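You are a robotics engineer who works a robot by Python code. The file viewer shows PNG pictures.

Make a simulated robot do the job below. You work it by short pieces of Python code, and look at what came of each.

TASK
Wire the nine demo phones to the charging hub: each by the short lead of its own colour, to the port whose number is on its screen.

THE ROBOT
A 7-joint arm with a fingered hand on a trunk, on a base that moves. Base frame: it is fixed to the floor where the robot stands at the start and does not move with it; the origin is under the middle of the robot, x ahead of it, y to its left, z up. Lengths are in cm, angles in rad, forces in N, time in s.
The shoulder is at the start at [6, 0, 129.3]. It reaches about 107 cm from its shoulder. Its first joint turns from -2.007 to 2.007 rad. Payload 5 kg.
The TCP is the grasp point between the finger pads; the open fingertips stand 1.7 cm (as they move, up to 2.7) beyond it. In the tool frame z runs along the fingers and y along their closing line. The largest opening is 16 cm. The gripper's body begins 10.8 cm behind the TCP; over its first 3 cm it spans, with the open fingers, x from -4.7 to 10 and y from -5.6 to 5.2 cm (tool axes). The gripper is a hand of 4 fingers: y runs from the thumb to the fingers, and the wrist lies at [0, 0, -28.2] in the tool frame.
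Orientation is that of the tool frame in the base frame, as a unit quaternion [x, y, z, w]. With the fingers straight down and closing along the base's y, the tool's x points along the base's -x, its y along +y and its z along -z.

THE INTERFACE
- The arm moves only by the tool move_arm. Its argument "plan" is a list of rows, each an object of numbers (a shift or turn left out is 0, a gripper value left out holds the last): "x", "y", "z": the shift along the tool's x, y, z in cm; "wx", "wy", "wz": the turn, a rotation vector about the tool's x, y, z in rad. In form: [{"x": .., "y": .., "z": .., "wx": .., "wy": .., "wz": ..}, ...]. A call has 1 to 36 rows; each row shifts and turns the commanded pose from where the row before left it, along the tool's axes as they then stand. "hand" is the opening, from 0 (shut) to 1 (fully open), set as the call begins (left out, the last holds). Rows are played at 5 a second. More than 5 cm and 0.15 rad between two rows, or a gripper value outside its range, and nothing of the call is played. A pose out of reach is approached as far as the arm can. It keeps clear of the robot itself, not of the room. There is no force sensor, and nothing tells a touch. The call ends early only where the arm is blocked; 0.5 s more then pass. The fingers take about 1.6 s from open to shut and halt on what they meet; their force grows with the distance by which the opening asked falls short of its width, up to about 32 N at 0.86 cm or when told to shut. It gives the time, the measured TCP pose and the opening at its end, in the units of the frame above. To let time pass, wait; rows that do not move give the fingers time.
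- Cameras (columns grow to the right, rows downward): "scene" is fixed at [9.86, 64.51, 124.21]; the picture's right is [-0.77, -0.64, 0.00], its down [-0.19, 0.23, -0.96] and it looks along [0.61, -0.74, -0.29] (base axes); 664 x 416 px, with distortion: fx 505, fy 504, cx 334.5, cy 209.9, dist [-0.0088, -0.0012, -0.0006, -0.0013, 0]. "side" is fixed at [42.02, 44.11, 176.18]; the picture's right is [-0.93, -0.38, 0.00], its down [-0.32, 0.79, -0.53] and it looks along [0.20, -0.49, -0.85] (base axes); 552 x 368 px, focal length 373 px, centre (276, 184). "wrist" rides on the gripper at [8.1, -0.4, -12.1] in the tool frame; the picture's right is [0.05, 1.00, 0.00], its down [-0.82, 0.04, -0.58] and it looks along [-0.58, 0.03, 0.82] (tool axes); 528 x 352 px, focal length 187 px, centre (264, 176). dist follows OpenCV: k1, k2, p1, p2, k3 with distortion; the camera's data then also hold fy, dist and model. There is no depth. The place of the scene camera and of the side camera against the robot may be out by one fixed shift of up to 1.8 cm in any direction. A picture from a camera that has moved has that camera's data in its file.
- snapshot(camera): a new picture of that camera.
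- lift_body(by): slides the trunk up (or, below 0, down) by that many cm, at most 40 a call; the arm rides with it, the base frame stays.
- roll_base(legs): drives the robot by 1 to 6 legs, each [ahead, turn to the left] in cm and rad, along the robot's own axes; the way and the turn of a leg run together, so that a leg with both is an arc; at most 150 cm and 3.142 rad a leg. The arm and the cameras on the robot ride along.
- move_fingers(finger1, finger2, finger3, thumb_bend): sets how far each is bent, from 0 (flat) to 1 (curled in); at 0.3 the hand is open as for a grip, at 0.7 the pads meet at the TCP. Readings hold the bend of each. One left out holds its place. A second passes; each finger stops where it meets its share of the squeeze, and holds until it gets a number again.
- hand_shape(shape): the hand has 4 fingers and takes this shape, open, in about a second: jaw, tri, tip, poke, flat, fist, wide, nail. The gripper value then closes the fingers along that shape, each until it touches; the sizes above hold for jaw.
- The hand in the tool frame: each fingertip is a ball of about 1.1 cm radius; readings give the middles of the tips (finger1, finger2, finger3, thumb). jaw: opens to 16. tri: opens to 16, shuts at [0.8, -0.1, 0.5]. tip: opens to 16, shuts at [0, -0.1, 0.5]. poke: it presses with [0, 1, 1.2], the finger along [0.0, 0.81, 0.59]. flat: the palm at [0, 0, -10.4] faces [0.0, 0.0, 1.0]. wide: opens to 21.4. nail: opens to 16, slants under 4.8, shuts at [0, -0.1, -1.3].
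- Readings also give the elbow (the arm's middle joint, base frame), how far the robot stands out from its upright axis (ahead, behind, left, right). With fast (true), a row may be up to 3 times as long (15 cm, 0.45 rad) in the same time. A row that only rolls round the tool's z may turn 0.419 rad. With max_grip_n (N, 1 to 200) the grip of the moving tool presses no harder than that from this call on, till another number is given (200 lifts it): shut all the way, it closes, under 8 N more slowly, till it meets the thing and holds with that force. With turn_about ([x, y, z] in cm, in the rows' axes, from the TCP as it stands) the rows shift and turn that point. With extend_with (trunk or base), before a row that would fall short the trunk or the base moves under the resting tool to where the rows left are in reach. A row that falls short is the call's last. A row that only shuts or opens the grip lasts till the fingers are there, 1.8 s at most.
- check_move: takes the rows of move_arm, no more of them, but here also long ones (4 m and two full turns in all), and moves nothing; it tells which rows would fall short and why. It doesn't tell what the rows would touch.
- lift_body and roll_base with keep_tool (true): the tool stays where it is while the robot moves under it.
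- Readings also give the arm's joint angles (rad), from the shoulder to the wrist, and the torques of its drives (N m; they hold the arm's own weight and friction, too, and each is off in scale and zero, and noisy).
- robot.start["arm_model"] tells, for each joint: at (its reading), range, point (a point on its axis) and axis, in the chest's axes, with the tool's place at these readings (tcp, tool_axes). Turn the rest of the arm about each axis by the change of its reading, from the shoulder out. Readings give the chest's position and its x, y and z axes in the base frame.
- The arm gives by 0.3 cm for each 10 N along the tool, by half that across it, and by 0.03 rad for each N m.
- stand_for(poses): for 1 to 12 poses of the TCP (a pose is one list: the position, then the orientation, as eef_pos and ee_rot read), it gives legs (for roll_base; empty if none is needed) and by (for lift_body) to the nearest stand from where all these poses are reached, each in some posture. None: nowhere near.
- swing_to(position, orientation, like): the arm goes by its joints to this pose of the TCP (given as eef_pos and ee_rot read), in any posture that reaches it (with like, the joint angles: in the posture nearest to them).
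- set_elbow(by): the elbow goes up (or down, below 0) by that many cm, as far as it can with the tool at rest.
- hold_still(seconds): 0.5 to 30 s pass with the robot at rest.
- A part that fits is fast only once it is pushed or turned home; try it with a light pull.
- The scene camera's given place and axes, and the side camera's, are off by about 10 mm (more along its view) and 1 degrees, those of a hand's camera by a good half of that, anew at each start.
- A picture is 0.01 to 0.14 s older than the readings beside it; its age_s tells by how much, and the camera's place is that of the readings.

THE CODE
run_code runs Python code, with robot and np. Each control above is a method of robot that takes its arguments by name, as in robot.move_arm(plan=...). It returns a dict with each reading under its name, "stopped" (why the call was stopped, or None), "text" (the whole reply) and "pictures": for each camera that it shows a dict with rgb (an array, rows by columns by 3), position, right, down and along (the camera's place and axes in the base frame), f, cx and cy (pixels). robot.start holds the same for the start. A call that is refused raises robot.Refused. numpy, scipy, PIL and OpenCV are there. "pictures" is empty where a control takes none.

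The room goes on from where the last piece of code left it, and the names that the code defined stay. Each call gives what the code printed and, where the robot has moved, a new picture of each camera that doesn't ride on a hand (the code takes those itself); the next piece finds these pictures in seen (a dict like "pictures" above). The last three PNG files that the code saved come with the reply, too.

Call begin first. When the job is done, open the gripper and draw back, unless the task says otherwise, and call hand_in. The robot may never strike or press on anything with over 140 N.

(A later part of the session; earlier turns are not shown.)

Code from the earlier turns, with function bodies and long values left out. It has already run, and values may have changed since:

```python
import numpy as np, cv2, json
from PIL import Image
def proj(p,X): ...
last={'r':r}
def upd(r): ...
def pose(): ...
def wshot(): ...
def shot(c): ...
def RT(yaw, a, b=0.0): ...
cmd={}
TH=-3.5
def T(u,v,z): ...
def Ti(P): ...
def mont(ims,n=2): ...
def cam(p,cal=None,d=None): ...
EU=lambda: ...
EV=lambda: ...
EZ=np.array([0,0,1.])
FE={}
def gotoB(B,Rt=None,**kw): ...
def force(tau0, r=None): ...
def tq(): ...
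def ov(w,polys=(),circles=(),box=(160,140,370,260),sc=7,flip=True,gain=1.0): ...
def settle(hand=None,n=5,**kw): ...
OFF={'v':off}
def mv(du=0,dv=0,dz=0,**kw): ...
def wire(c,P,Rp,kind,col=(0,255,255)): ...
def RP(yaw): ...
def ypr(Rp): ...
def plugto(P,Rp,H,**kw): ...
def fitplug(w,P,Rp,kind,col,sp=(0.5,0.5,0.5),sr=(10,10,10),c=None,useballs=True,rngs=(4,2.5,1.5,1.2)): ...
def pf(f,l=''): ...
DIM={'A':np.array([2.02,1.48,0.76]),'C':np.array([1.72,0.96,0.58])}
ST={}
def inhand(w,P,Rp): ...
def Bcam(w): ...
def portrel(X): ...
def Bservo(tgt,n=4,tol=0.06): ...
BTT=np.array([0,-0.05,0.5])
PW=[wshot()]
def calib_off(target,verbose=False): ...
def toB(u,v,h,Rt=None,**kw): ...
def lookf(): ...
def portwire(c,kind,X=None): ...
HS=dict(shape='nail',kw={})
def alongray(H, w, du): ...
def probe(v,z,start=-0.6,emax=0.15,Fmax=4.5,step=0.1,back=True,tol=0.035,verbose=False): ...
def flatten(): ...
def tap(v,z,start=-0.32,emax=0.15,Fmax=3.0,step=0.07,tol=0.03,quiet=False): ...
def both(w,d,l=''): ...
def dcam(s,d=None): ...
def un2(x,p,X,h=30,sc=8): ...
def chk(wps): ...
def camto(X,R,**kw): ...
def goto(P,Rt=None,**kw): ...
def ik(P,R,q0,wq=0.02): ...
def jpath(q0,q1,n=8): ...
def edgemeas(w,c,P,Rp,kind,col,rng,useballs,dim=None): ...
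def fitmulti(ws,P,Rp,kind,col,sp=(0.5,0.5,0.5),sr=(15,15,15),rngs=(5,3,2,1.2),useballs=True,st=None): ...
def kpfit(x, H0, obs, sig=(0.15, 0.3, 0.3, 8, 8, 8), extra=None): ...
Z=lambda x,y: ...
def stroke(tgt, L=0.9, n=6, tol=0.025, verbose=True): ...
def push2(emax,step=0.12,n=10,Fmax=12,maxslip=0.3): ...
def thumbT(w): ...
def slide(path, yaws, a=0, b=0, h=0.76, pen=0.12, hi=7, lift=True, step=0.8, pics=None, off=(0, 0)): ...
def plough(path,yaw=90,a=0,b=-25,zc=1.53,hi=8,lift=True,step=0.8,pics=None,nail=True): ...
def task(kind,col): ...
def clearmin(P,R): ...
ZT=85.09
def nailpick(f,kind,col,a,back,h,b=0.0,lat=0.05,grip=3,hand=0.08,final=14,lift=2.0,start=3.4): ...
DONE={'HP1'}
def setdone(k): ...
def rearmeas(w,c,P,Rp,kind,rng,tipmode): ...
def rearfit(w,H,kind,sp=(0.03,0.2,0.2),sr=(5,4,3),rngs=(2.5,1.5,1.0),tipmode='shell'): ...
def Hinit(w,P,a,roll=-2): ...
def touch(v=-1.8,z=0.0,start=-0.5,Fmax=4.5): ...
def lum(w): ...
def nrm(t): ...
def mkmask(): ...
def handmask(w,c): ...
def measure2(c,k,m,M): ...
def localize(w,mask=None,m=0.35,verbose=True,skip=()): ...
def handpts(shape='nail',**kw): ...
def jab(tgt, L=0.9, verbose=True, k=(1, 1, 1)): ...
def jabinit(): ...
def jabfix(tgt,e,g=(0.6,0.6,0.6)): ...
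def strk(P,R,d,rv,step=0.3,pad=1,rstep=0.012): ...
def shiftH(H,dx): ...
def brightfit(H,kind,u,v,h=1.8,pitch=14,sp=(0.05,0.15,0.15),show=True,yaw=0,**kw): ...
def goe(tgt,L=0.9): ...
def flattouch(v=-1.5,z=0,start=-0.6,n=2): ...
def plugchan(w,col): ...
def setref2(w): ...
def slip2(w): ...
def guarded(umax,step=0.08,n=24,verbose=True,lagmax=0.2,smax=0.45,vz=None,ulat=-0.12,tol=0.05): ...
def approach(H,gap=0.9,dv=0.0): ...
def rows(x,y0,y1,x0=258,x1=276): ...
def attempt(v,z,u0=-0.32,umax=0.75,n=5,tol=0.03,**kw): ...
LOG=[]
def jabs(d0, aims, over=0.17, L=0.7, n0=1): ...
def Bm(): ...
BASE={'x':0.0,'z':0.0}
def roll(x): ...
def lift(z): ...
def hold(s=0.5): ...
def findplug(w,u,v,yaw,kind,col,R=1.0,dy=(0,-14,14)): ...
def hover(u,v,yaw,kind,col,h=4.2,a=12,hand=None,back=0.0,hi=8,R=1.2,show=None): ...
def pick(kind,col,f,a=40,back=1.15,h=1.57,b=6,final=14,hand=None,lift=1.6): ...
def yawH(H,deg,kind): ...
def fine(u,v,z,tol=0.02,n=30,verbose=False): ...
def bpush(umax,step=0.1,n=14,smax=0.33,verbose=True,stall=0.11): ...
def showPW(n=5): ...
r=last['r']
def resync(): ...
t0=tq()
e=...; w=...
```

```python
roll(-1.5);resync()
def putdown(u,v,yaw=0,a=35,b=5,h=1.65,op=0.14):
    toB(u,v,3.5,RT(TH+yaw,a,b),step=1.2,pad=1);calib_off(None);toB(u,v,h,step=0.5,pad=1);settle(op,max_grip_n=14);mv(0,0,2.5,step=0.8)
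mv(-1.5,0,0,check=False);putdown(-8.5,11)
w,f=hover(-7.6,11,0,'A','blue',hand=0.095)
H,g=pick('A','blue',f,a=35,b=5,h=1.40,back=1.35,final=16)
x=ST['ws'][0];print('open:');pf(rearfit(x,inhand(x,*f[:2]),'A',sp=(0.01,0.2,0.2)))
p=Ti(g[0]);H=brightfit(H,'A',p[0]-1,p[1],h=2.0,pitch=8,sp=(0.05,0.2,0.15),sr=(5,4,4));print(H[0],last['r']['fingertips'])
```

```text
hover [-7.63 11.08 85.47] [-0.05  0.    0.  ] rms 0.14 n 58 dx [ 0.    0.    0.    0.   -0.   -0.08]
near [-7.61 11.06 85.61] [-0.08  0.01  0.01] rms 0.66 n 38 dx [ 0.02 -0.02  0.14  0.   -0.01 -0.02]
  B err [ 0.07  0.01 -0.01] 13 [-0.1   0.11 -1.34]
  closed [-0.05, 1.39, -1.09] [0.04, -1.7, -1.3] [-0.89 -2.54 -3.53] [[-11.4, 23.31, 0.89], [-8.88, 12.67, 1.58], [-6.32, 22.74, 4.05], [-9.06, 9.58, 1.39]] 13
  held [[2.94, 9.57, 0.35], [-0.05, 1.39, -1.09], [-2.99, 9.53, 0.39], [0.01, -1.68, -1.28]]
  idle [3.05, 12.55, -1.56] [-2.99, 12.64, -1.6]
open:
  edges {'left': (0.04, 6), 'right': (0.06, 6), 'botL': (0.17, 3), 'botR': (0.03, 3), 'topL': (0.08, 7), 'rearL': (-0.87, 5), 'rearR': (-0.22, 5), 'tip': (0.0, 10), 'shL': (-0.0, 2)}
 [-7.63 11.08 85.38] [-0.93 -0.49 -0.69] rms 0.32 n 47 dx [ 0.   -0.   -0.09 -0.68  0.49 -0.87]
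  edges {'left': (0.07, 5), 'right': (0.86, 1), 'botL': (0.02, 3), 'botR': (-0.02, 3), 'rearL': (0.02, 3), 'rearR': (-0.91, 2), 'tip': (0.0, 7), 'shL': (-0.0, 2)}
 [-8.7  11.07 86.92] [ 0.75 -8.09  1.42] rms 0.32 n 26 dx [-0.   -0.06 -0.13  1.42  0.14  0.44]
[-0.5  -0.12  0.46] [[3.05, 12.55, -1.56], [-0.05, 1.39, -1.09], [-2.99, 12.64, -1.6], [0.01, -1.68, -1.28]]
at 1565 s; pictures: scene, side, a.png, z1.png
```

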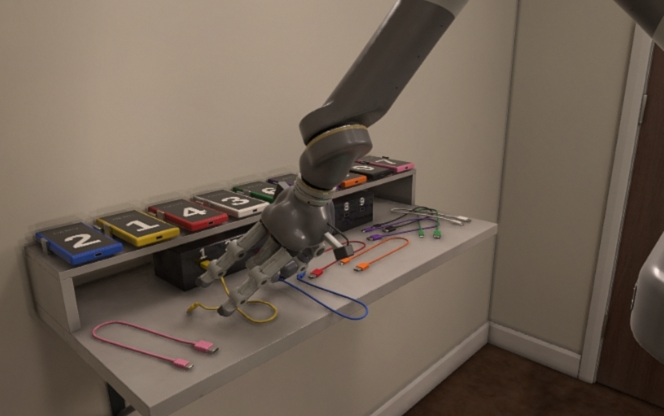

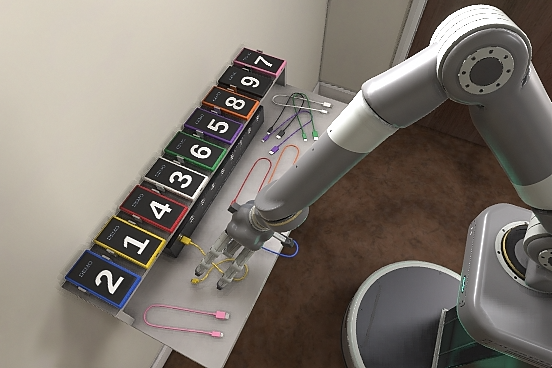

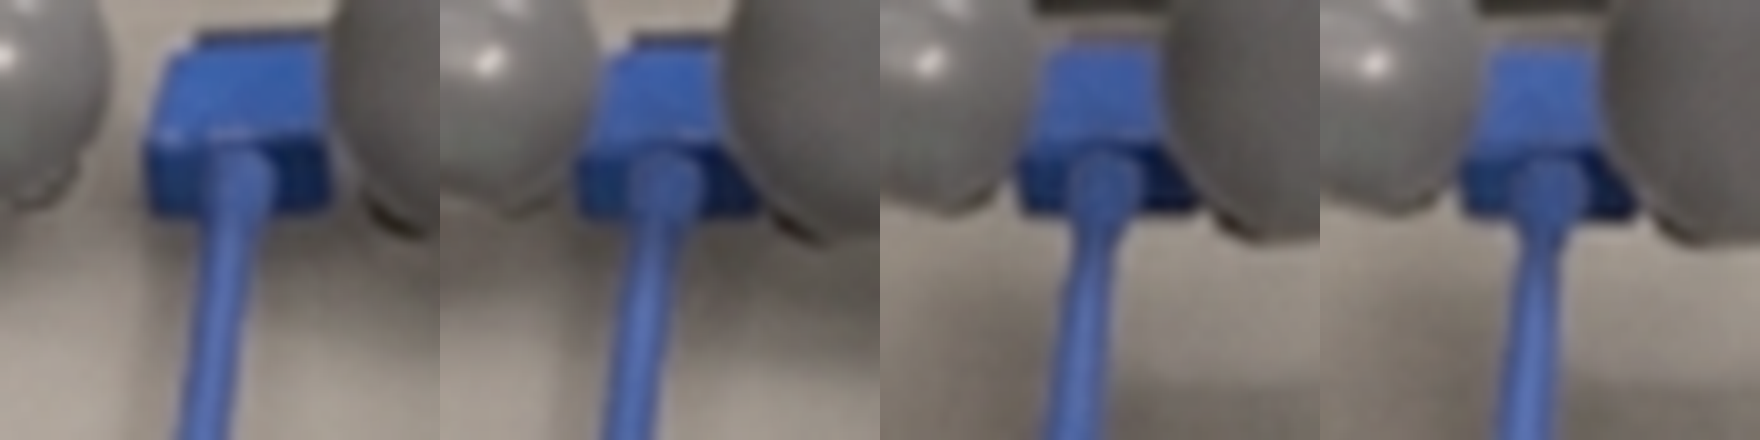

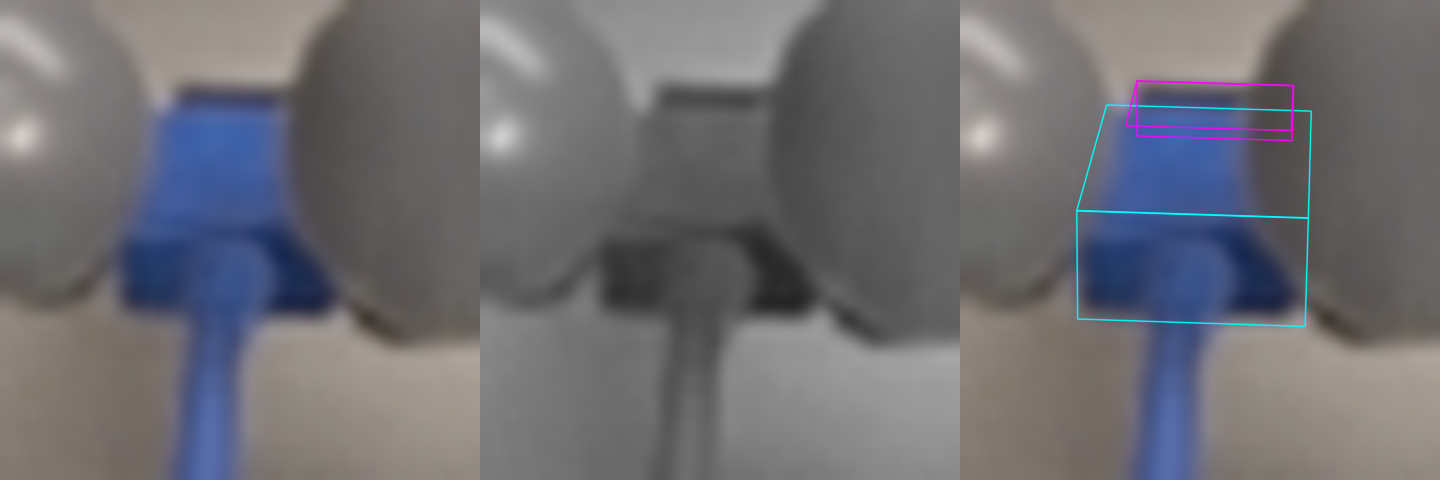

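```python
Hraw=H;H=alongray(yawH(H,0.6,'A'),ST['wb'],0.11)
def roll(x):
    r=upd(robot.roll_base(legs=[[float(x),0]]));BASE['x']+=x;cmd['P']=pose()[0];OFF['v']=np.zeros(3);return r
def lift(z):
    r=upd(robot.lift_body(by=float(z)));BASE['z']+=z;cmd['P']=pose()[0];OFF['v']=np.zeros(3);return r
def soft(v,z,u0=-0.22,umax=0.8,**kw):
    if not fine(u0,v,z): return 'nofine',None
    why,L=bpush(umax,**{**dict(smax=0.8,stall=0.14),**kw});LOG.append((ST['key'],v,z,why,L[-1].round(2).tolist()));return why,L
plugto(T(-7,13.1,ZT+3.6),RP(0),H,step=1.0,rstep=0.08)
approach(H,gap=0.6);why,L=soft(0,-0.02);showPW(6)
```

```text
tool b,a,yaw [ 0.2 35.2 -1.2]
  at [-0.67 -0.03  0.07] 7 [ 0.17 -0.15 -0.07]
  fine Mrm [-0.27 -0.03 -0.03]
   stall [-0.12 -0.05 -0.05|0.00 -0.05 -0.05 -0.15] [-0.04 -0.08 -0.05|0.02 0.10 -0.05 -0.15] [-0.02 -0.06 -0.02|0.11 -0.05 0.05 -0.05] [0.05 -0.04 -0.01|0.14 -0.10 -0.05 -0.00] [0.08 -0.02 0.01|0.18 -0.10 -0.15 -0.15]
at 1574 s; pictures: scene, side, a.png
```

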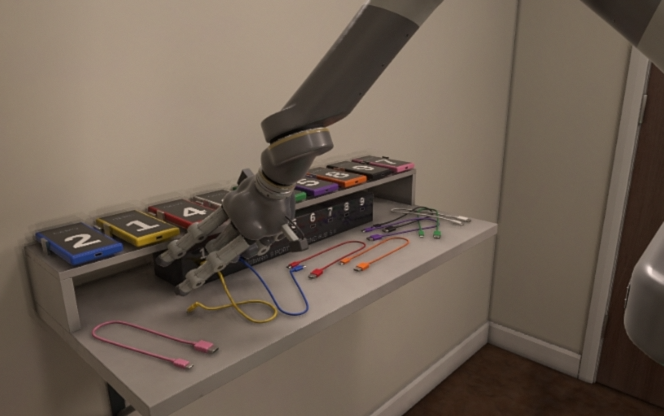

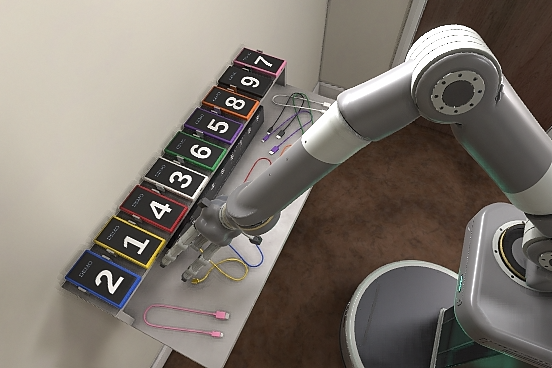

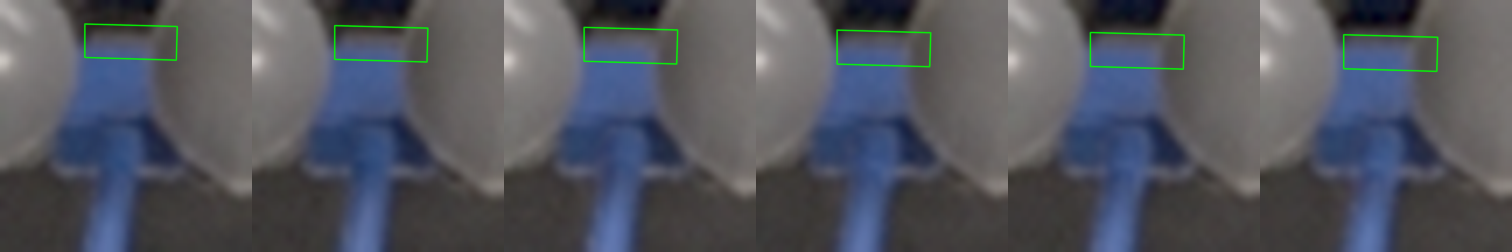

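```python
def bpush(umax,step=0.1,n=20,smax=0.8,verbose=True,nst=3,ref=True):
    e0=ST['e'].copy();t0=tq();L=[];PW.clear();PW.append(ST['w']);ST['t0']=t0;why='n';us=[e0[0]]
    if ref: setref2(ST['w'])
    for i in range(n):
        r=roll(step);w,e=lookf();s_=slip2(w);PW.append(w);us.append(e[0]);L.append((e[0],e[1],e[2],s_[0],s_[1]))
        if r.get('stopped'): why='bump';break
        if abs(s_[1])>smax or s_[0]<-1.3: why='slip';break
        if e[0]>umax: why='far';break
        if len(us)>nst and us[-1]-us[-1-nst]<0.045: why='stall';break
    if verbose: print('  ',why,' '.join('[%.2f %.2f %.2f|%.1f %.1f]'%l for l in L))
    return why,np.array(L)
why,L=bpush(0.8,ref=False);showPW(6)
```

```text
stall [0.11 -0.01 -0.00|-0.1 -0.1] [0.14 -0.01 -0.00|-0.1 -0.1] [0.15 0.00 -0.00|-0.1 -0.1] [0.16 0.01 -0.00|-0.1 -0.1]
at 1577 s; pictures: scene, side, a.png
```

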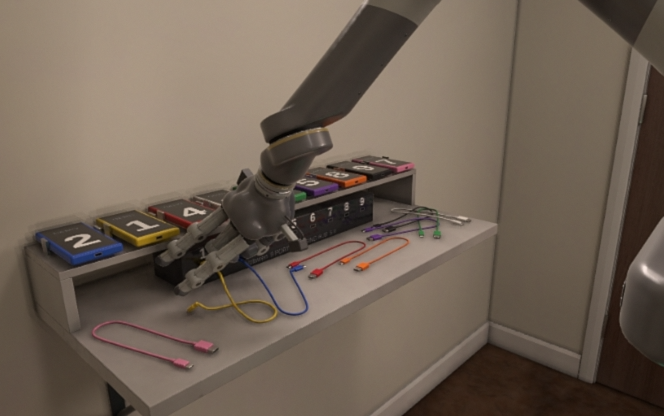

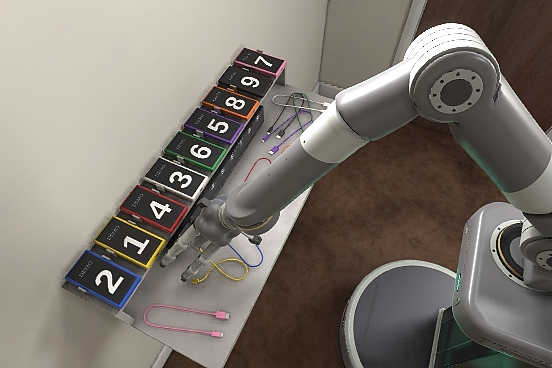

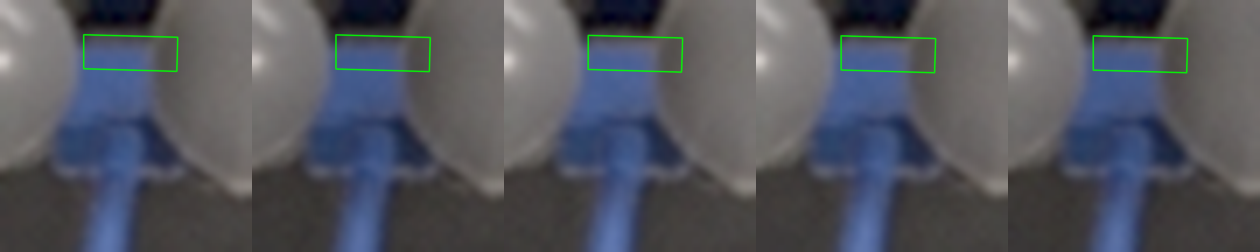

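```python
why,L=bpush(0.85,step=0.22,ref=False,n=8,nst=2);print(force(ST['t0']),BASE);showPW(6)
```

```text
stall [0.17 0.01 -0.01|0.0 -0.0] [0.20 0.00 -0.05|0.1 -0.0]
[1.32 0.04 0.48] {'x': np.float64(1.557853457805265), 'z': np.float64(0.009475993401593996)}
at 1578 s; pictures: scene, side, a.png
```

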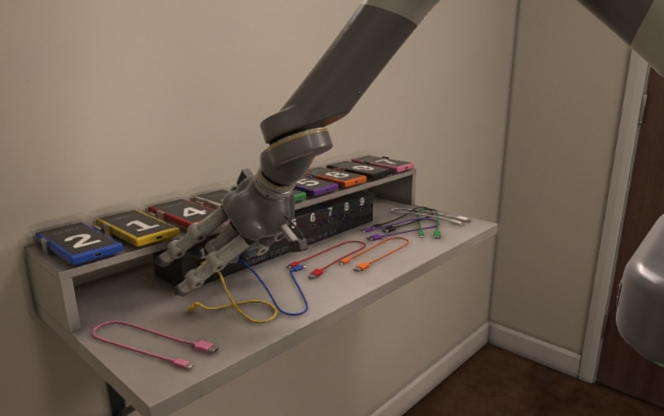

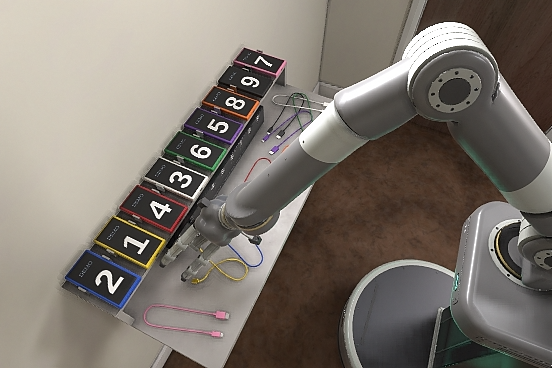

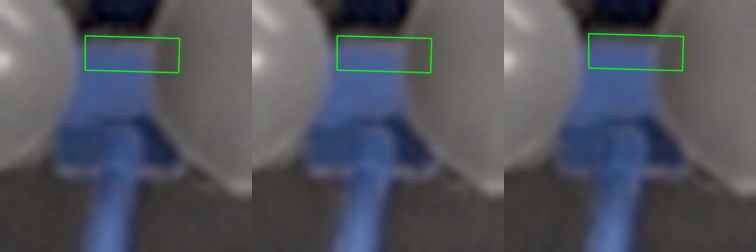

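```python
def apush(umax,step=0.08,n=12,smax=0.9,Fmax=16,t0=None):
    t0=tq() if t0 is None else t0;PW.clear();PW.append(ST['w']);L=[];why='n';ST['t0']=t0
    for i in range(n):
        mv(step,0,0,check=False);w,e=lookf();s_=slip2(w);F=force(t0);PW.append(w);L.append((*e,s_[0],s_[1],*F))
        if abs(s_[1])>smax or s_[0]<-1.5: why='slip';break
        if e[0]>umax: why='far';break
        if F[0]>Fmax: why='force';break
    print('  ',why,' '.join('[%.2f %.2f %.2f|%.1f %.1f|%.0f %.0f %.0f]'%l for l in L));return why,np.array(L)
why,L=apush(1.0);showPW(7);print(last['r']['fingertips'])
```

```text
slip [0.22 0.00 -0.06|0.1 -0.0|-1 -0 -2] [0.19 0.01 -0.09|0.4 0.1|2 -0 -2] [0.22 0.01 -0.09|0.3 0.1|2 1 -2] [0.19 0.03 -0.08|0.2 0.1|4 2 -3] [0.26 0.05 -0.07|0.2 0.0|4 1 -1] [0.31 0.05 -0.16|1.0 0.2|5 0 -1] [0.33 0.05 -0.16|1.0 0.0|7 1 -2] [0.40 0.06 -0.12|0.7 -0.1|7 1 -1] [0.73 0.04 -0.01|-1.6 -2.2|1 1 -1]
[[3.05, 12.55, -1.56], [-0.05, 1.39, -1.09], [-2.99, 12.64, -1.6], [0.01, -1.68, -1.28]]
at 1581 s; pictures: scene, side, a.png
```

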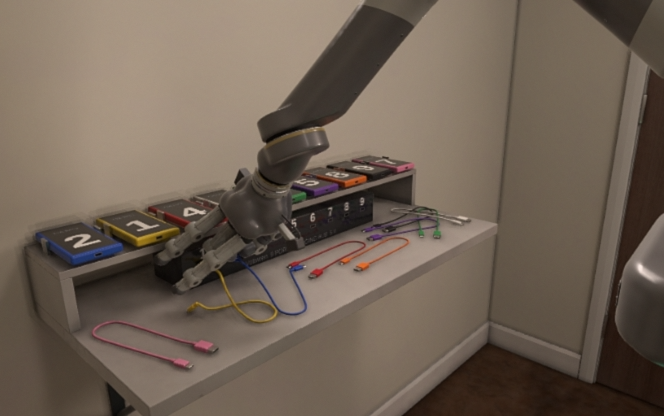

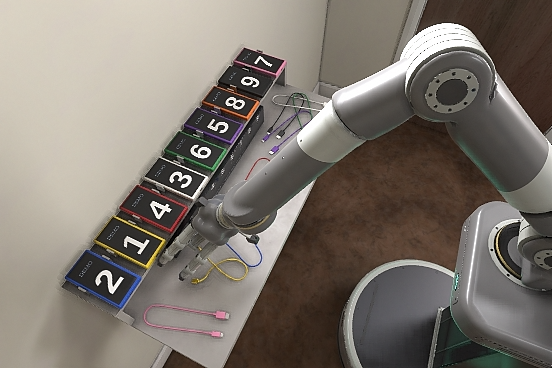

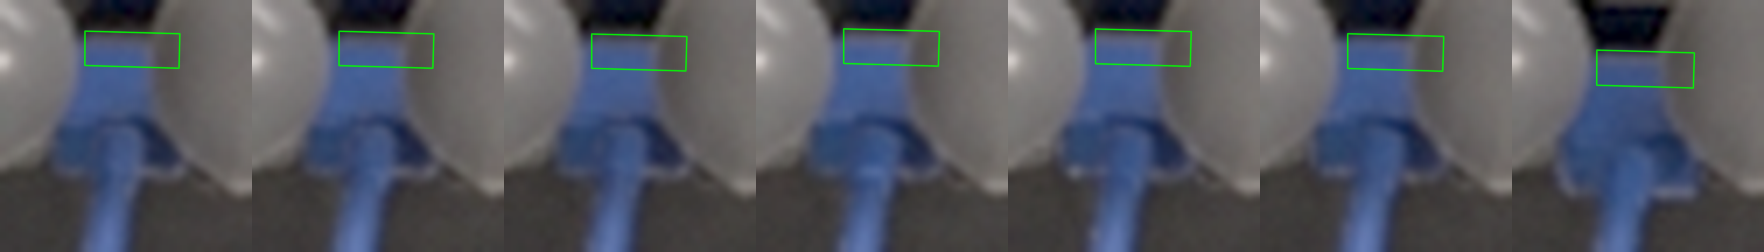

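```python
w0=ST['w'];r=settle(0.095);hold();w,e=lookf();print(e,r['fingertips'])
s=shot('scene');P=ST['port']-1.7*EU();s2=shot('side');c2=dcam(s2);u,v=np.int32(proj(c2,P))
Image.fromarray(np.hstack([ov(w0,portwire(cam(w0),'A'),box=(244,140,288,186),sc=10,gain=1.6),ov(w,portwire(cam(w),'A'),box=(244,140,288,186),sc=10,gain=1.6),ov(c2,wire(c2,P,RP(0),'A'),box=(u-15,v-11,u+15,v+12),sc=20,flip=False)])).save('a.png')
```

```text
[ 1.02  0.1  -0.06] [[3.05, 12.49, -1.52], [0.0, 1.81, -1.07], [-3.0, 12.54, -1.57], [-0.01, -1.95, -1.42]]
at 1585 s; pictures: scene, side, a.png
```

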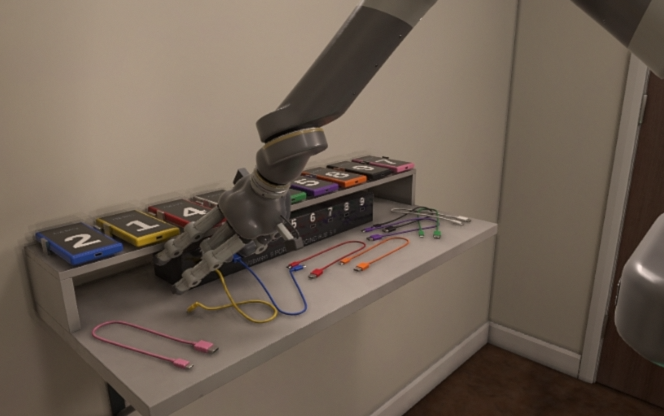

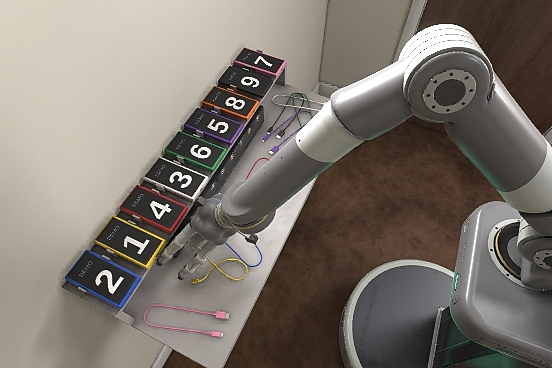

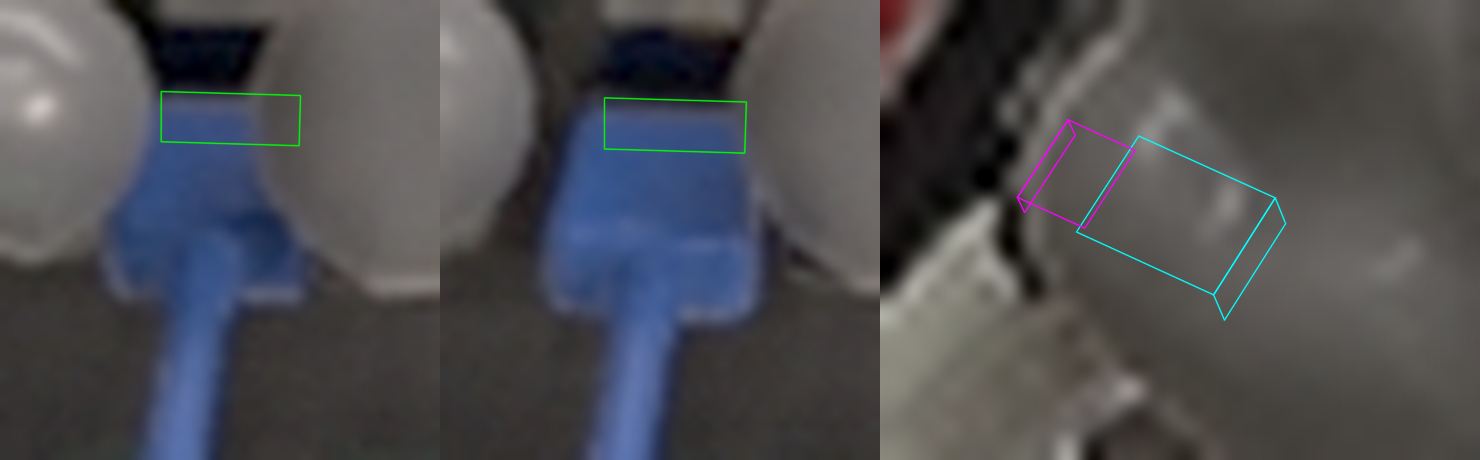

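```python
mv(-0.8,0,1.5,check=False,step=0.6);mv(-3.5,0,1.5,step=1.5);roll(-1.5)
for b2,bt in [(0.6,0.6),(0.65,0.65),(0.68,0.68),(0.66,0.66),(0.62,0.62)]:
    t_=last['r']['clock'];r=upd(robot.move_fingers(finger1=0,finger2=b2,finger3=0,thumb_bend=bt));r=hold(0.6);print(b2,r['bend'],r['fingertips'],r['gripper_width'],r['shape'],round(r['clock']-t_,1))
w=wshot();localize(w,skip=DONE);Image.fromarray(w['rgb'][::-1,::-1]).resize((1056,704)).save('a.png')
```

```text
0.6 [0.01, 0.68, 0.0, 0.61] [[3.01, 12.65, -1.62], [0.04, 2.0, -0.19], [-2.95, 12.52, -1.61], [0.01, -2.1, -0.63]] 13.55 fingers 1.8
0.65 [0.01, 0.65, 0.0, 0.65] [[3.01, 12.65, -1.62], [0.03, 2.06, 0.66], [-2.95, 12.52, -1.61], [0.01, -2.36, 0.4]] 13.81 fingers 1.9
0.68 [0.01, 0.68, 0.0, 0.68] [[3.01, 12.65, -1.62], [-0.02, 1.52, 0.67], [-2.95, 12.52, -1.61], [0.0, -1.74, 0.43]] 13.23 fingers 1.4
0.66 [0.01, 0.66, 0.0, 0.66] [[3.01, 12.65, -1.62], [0.11, 1.86, 0.7], [-2.95, 12.52, -1.61], [-0.04, -2.11, 0.41]] 13.61 fingers 1.5
0.62 [0.01, 0.62, 0.0, 0.62] [[3.01, 12.65, -1.62], [-0.04, 2.66, 0.7], [-2.95, 12.52, -1.61], [0.05, -2.9, 0.34]] 14.42 fingers 1.5
loc ['H2', 'Pred', 'HP4', 'Pwhite', 'H5', 'HP5', 'H6', 'HP6', 'Ppurple', 'H7', 'HP7'] rms 0.09 d [-0.04  0.05  0.04] [-0.04  0.07  0.07]
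at 1596 s; pictures: scene, side, a.png
```

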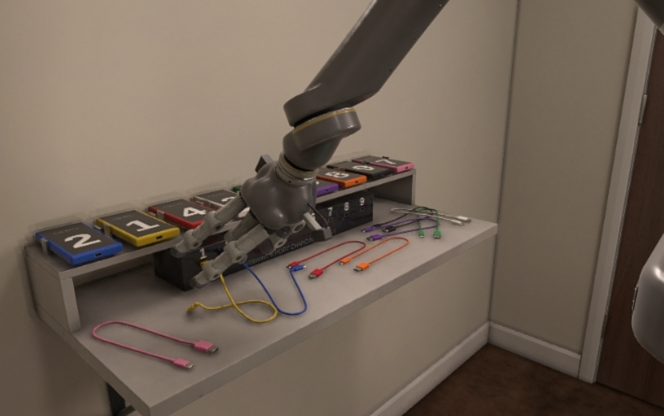

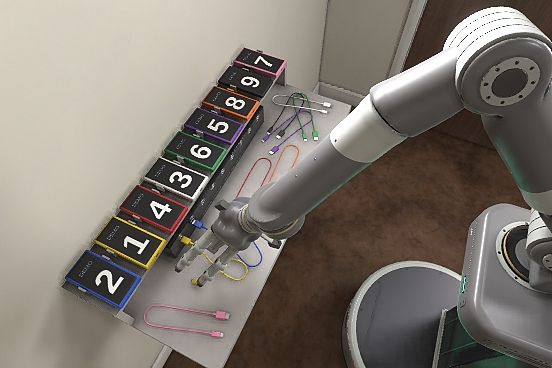

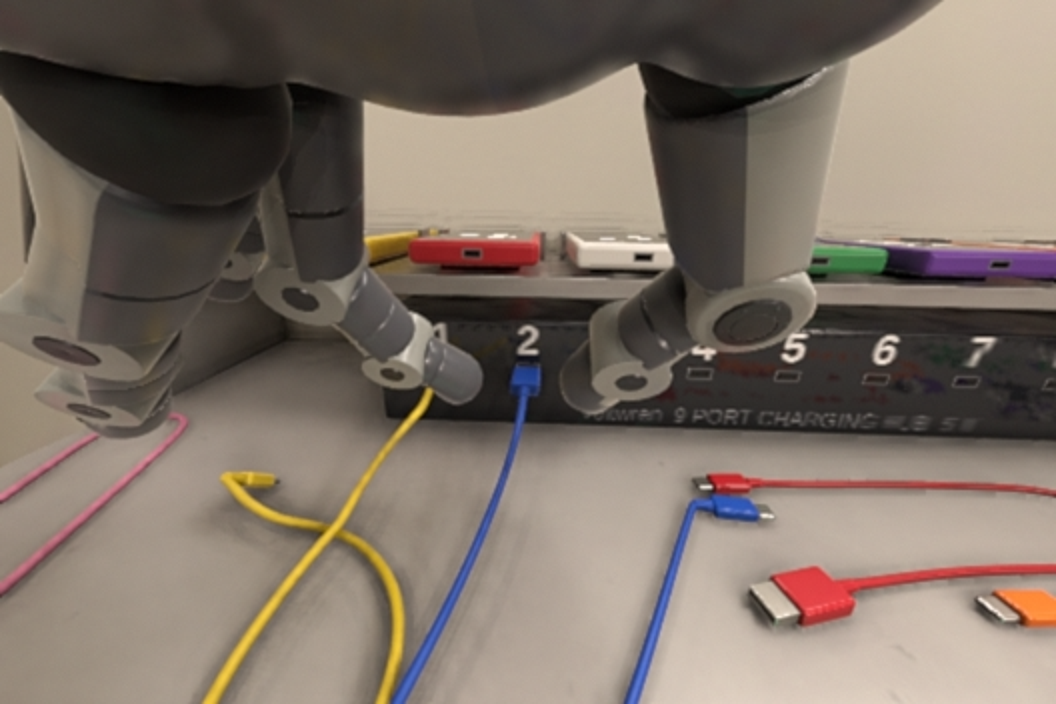

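```python
HS['shape']='tip';HS['kw']={};BT=BTT;print(BTT)
def fingers(b):
    for i in range(3):
        r=upd(robot.move_fingers(finger1=0,finger2=b,finger3=0,thumb_bend=b))
        if r['fingertips'][1][2]>0.45 and r['fingertips'][3][2]>0.2: break
    return r
def portfit(w,gap,kind=None,sp=(0.3,0.06,0.08),sr=(3,6,4)):
    kind=kind or ST['kind'];f=fitplug(w,ST['port']-(DIM[kind][0]/2+gap)*EU(),RP(0),kind,'any',sp=sp,sr=sr,rngs=(2.5,1.5,1.2))
    fr=portrel(f[0]+f[1].apply([DIM[kind][0]/2,0,0]));re=portrel(f[0]-f[1].apply([DIM[kind][0]/2,0,0]));print('  front',fr.round(2),'rear',re.round(2),np.round(ypr(f[1]),1),f[2]['rms'],f[2]['n']);return f,fr,re
f,fr,re=portfit(w,0.7)
fingers(0.655);resync()
gotoB(ST['port']-4.3*EU()+1.8*EZ,RT(TH+1,36,4),step=1.2,pad=1);hold();w=calib_off(None);f,fr,re=portfit(w,0.7);w1=w
Bservo([re[0]-1.35,re[1],re[2]-0.05]);w2=wshot();localize(w2,skip=ST['skip'],verbose=False);r=fingers(0.688);w3=wshot();localize(w3,skip=ST['skip'],verbose=False);print(r['fingertips'],portrel(Bcam(w3)))
Image.fromarray(mont([ov(x,wire(cam(x),f[0],f[1],'A'),box=(236,146,296,206),sc=9,gain=1.5) for x in [w1,w2,w3]],3)).save('a.png')
```

```text
[ 0.   -0.05  0.5 ]
  front [-0.89 -0.05  0.14] rear [-2.9   0.11 -0.06] [-4.6  5.5  0.6] 0.37 37
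  front [-0.96 -0.06  0.19] rear [-2.95  0.06 -0.11] [-3.5  8.6 -0.1] 0.23 45
B [-4.34 -0.15  1.52] 7
B [-4.28 -0.05  0.02] 6
B [-4.27  0.15 -0.22] 5
B [-4.33  0.06 -0.21] 5
[[3.01, 12.65, -1.62], [0.02, 1.54, 0.68], [-2.95, 12.52, -1.61], [-0.01, -1.75, 0.34]] [-4.37  0.09 -0.15]
at 1602 s; pictures: scene, side, a.png
```

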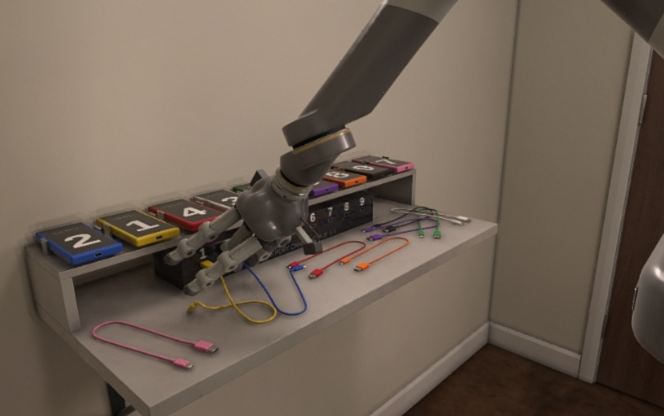

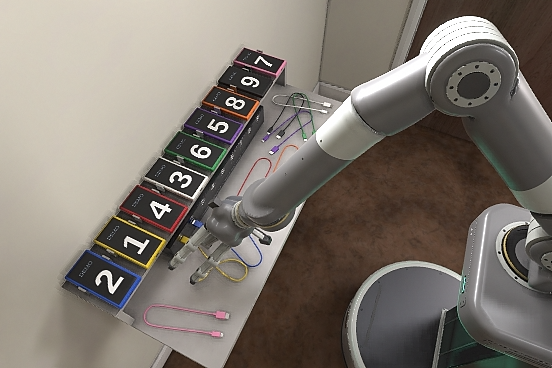

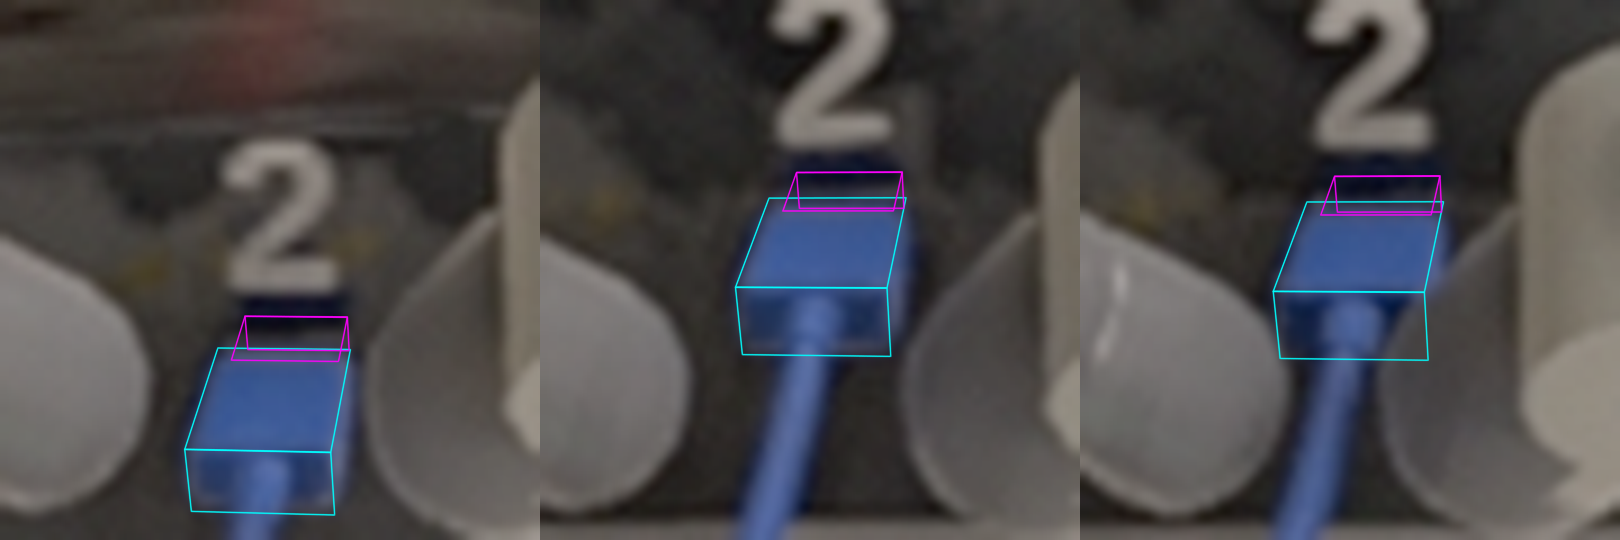

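```python
def home(umax,vz=(0,-0.06),Fmax=22,step=0.15,n=20):
    t0=tq();PW.clear();L=[];w=wshot();localize(w,skip=ST['skip'],verbose=False);b=portrel(Bcam(w));PW.append(w);why='n'
    for i in range(n):
        c=np.clip(0.5*(np.array(vz)-b[1:]),-0.06,0.06)
        mv(step,c[0],c[1],check=False);w=wshot();k=localize(w,skip=ST['skip'],verbose=False);F=force(t0);PW.append(w);b=portrel(Bcam(w));t=w['tips'];L.append((*b,*F,t[1][1]-t[3][1]))
        if F[0]>Fmax: why='force';break
        if b[0]>umax: why='far';break
    print('  ',why,' '.join('[%.2f %.2f %.2f|%.0f %.0f %.0f|%.2f]'%l for l in L));ST['t0']=t0
    P_=PW[-12::2][-6:];Image.fromarray(mont([ov(x,portwire(cam(x),ST['kind']),box=(244,148,288,198),sc=6,gain=1.6) for x in P_],len(P_))).save('a.png');return why,np.array(L)
r=fingers(0.697);print(r['fingertips'])
why,L=home(-2.6)
```

```text
[[3.01, 12.65, -1.62], [-0.04, 1.31, 0.68], [-2.95, 12.52, -1.61], [0.0, -1.55, 0.32]]
at [-2.   13.15 89.26] err [-0.91  0.26 -0.2 ] rot err(deg) [0.17 0.49 0.85] q [0.098, 0.761, 0.415, 1.812, -1.78, 0.36, 0.099]
   far [-4.21 0.12 -0.00|1 -0 -1|2.86] [-4.14 0.07 0.05|2 0 -2|2.86] [-3.99 0.05 -0.12|-0 -0 0|2.86] [-3.90 0.00 -0.05|1 1 -2|2.86] [-3.61 0.07 -0.06|-0 0 1|2.86] [-3.53 0.13 -0.02|2 1 1|2.73] [-3.51 0.01 0.03|4 1 -0|2.71] [-3.42 -0.04 -0.08|4 -0 1|2.82] [-3.39 0.02 -0.09|7 0 1|2.84] [-3.38 0.06 -0.10|12 1 -2|2.97] [-3.32 0.00 -0.10|16 1 -1|2.89] [-3.18 0.06 -0.20|16 0 0|2.92] [-3.07 0.15 -0.07|15 -1 0|2.95] [-3.10 0.27 -0.05|19 -1 0|3.10] [-3.03 0.22 -0.09|20 -2 2|3.07] [-1.79 -0.11 -0.12|2 -1 1|3.58]
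at 1612 s; pictures: scene, side, a.png
```

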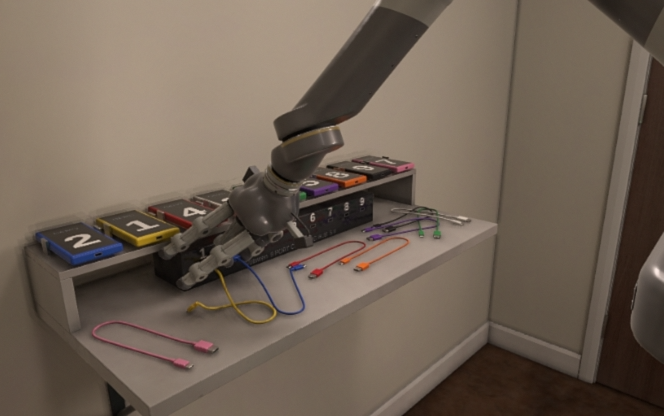

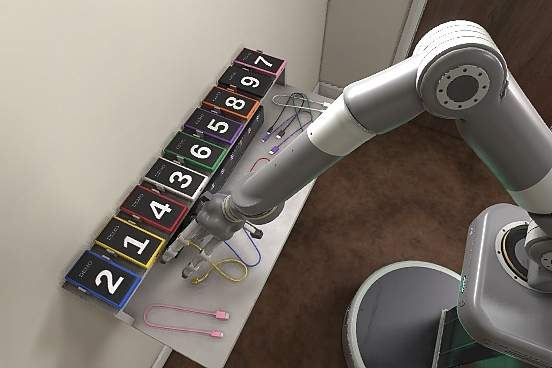

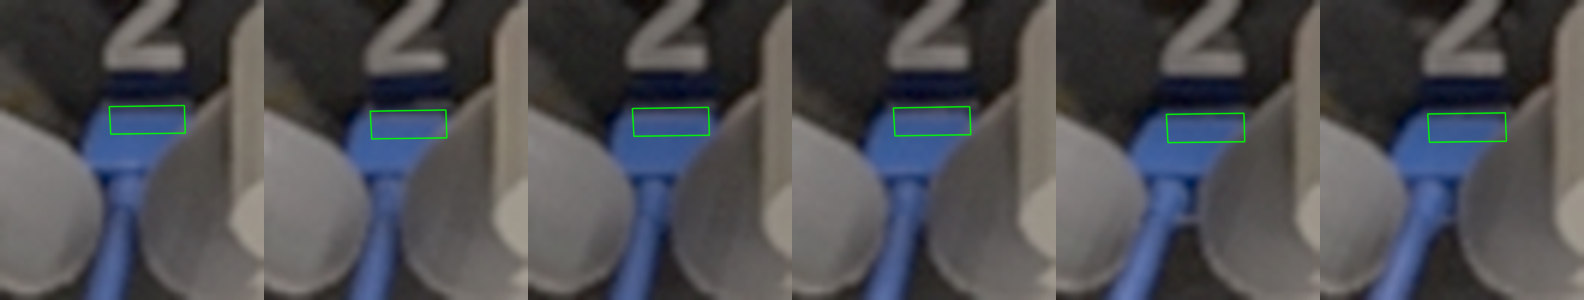

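```python
wp=PW[-1];fingers(0.64);mv(-1.5,0,2.0,check=False,step=0.7)
def look2(v,views=((-5.0,5.5,12),(-4.5,3.0,30))):
    ims=[]
    for u,dz,a in views:
        gotoB(T(u,v,Ti(ST['port'])[2]+dz),RT(TH,a),pad=1);hold();w=wshot();localize(w,skip=ST['skip'],verbose=False);f,fr,re=portfit(w,0.3,sp=(0.3,0.04,0.03),sr=(2,2,3));c=cam(w);uu,vv=np.int32(proj(c,ST['port']-1.0*EU()+2.3*EV()))
        Pk=ST['port']-1.05*EU();Py=FE['HP1']['X']-1.05*EU()
        ims.append(ov(w,wire(c,Pk,RP(0),ST['kind'])[:2]+wire(c,Py,RP(0),'A')[:2],box=(uu-45,vv-22,uu+45,vv+22),sc=9,gain=1.6))
    Image.fromarray(mont([ov(wp,box=(220,144,310,188),sc=9,gain=1.6)]+ims,2)).save('a.png')
fingers(0.55);look2(15.0)
```

```text
front [-0.06 -0.06 -0.01] rear [-2.08 -0.16  0.02] [ 2.9 -0.8 -0.2] 0.35 40
  front [-0.14 -0.03  0.05] rear [-2.16 -0.11 -0.02] [2.3 1.9 0.2] 0.62 38
at 1619 s; pictures: scene, side, a.png
```

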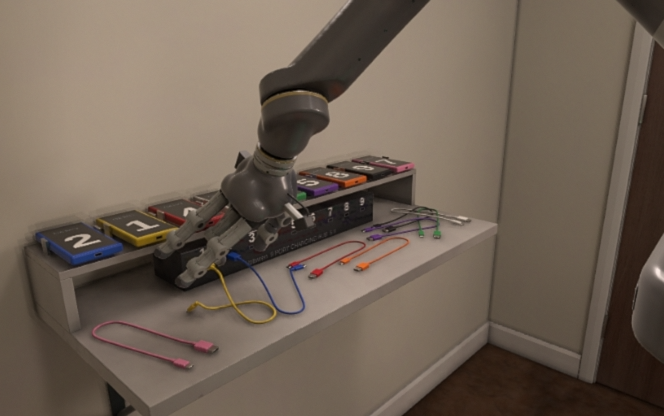

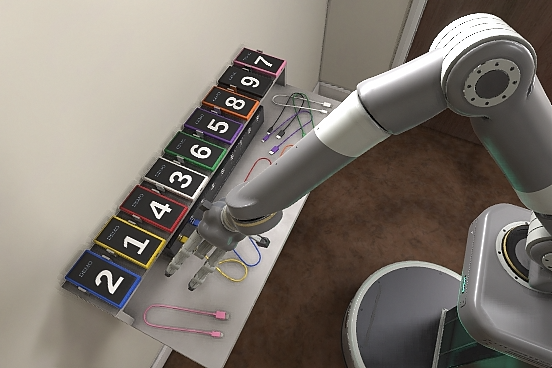

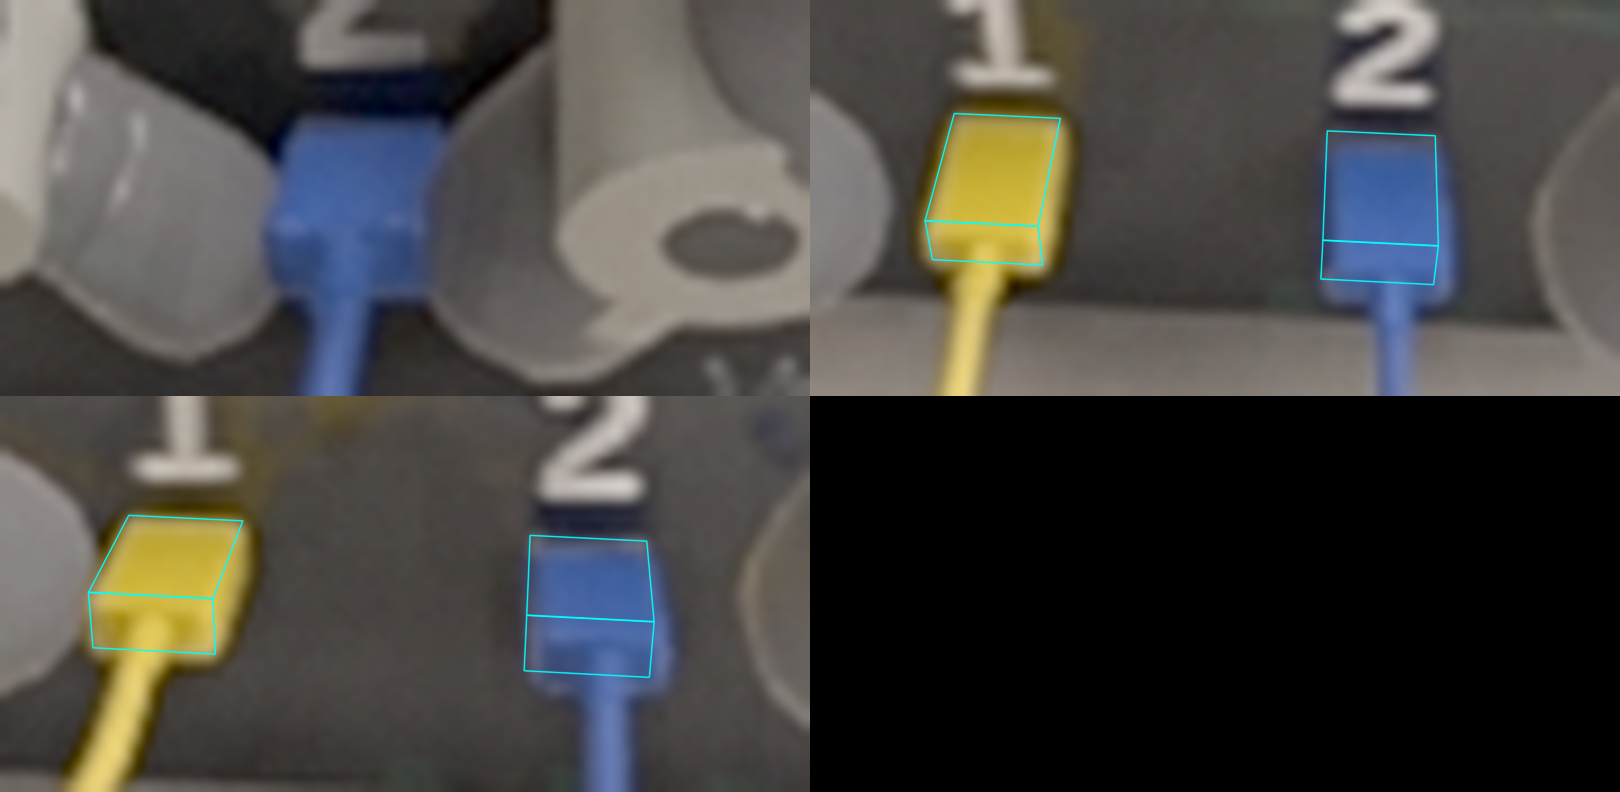

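```python
r=upd(robot.move_arm(plan=[{}],max_grip_n=200));print(r['shape'],r['fingertips'])
fingers(0.64);gotoB(ST['port']-2.6*EU()+2.0*EZ,RT(TH+1,38,4),step=1.2,pad=1);calib_off(None)
Bservo([-2.0,-0.08,-0.03]);t00=tq();r=fingers(0.68);r=fingers(0.8);print(r['fingertips'],r['bend'],force(t00))
why,L=home(-1.5,vz=(0,-0.03),Fmax=20,step=0.12)
```

```text
fingers [[3.01, 12.65, -1.62], [-0.05, 4.03, 0.62], [-2.95, 12.52, -1.61], [0.01, -4.2, 0.35]]
B [-2.67  0.08  1.9 ] 7
B [-2.07 -0.1   0.06] 4
B [-1.93 -0.09 -0.06] 4
[[3.01, 12.65, -1.62], [-0.04, 1.98, 0.81], [-2.95, 12.52, -1.61], [0.05, -1.25, 0.22]] [0.01, 0.65, 0.0, 0.69] [ 2.24  4.52 -1.75]
   far [-1.86 0.06 -0.09|1 -2 -1|3.23] [-1.83 0.06 -0.10|1 -0 3|3.23] [-1.81 0.06 -0.09|5 -1 1|3.23] [-1.77 0.06 -0.08|5 -0 4|3.23] [-1.78 0.07 -0.06|7 -1 3|3.23] [-1.73 0.03 -0.06|13 -0 3|3.23] [-1.73 0.08 -0.03|14 -1 3|3.10] [-1.66 0.11 -0.04|13 -0 4|3.21] [-1.55 0.09 -0.04|16 -1 3|3.15] [-1.49 0.12 -0.04|17 -1 3|3.05]
at 1629 s; pictures: scene, side, a.png
```

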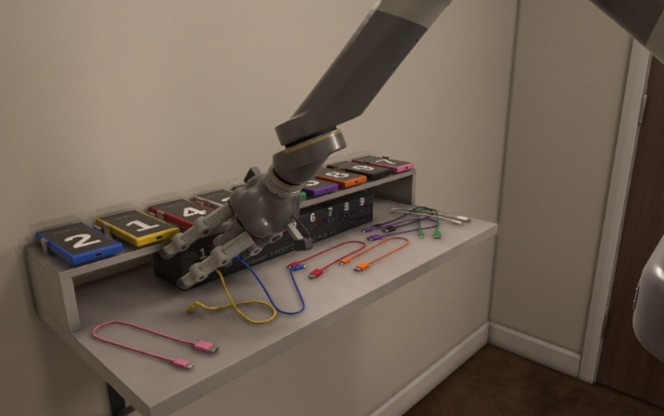

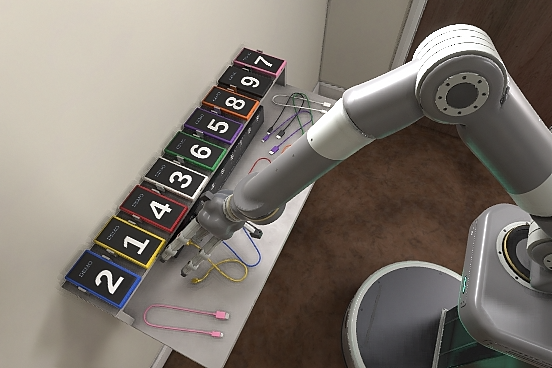

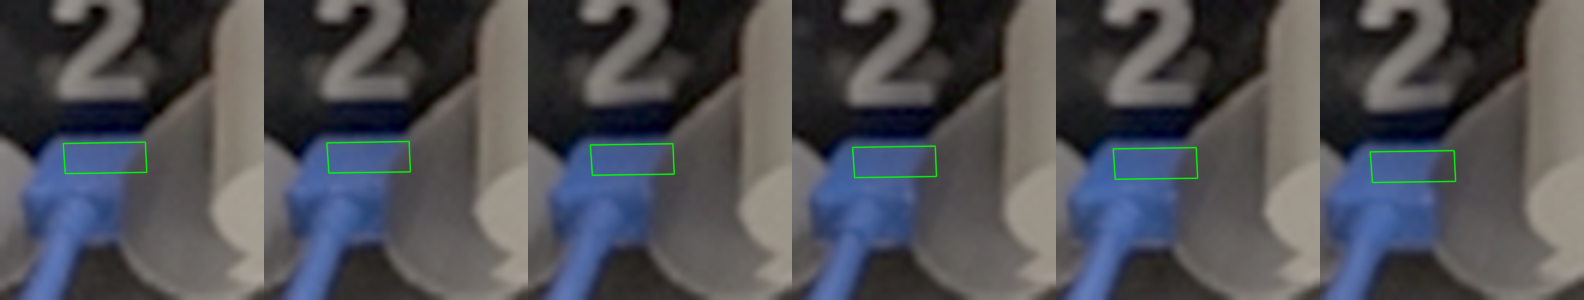

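```python
wp=PW[-1];mv(-0.5,0,0,check=False);fingers(0.62);mv(-1.5,0,2.0,check=False,step=0.7);fingers(0.55);resync();look2(15.6)
```

```text
front [-0.08 -0.07  0.04] rear [-2.1  -0.09 -0.01] [0.5 1.5 0.6] 0.62 41
  front [-0.07 -0.05  0.07] rear [-2.09 -0.11 -0.03] [1.7 2.7 0.1] 0.55 40
at 1638 s; pictures: scene, side, a.png
```

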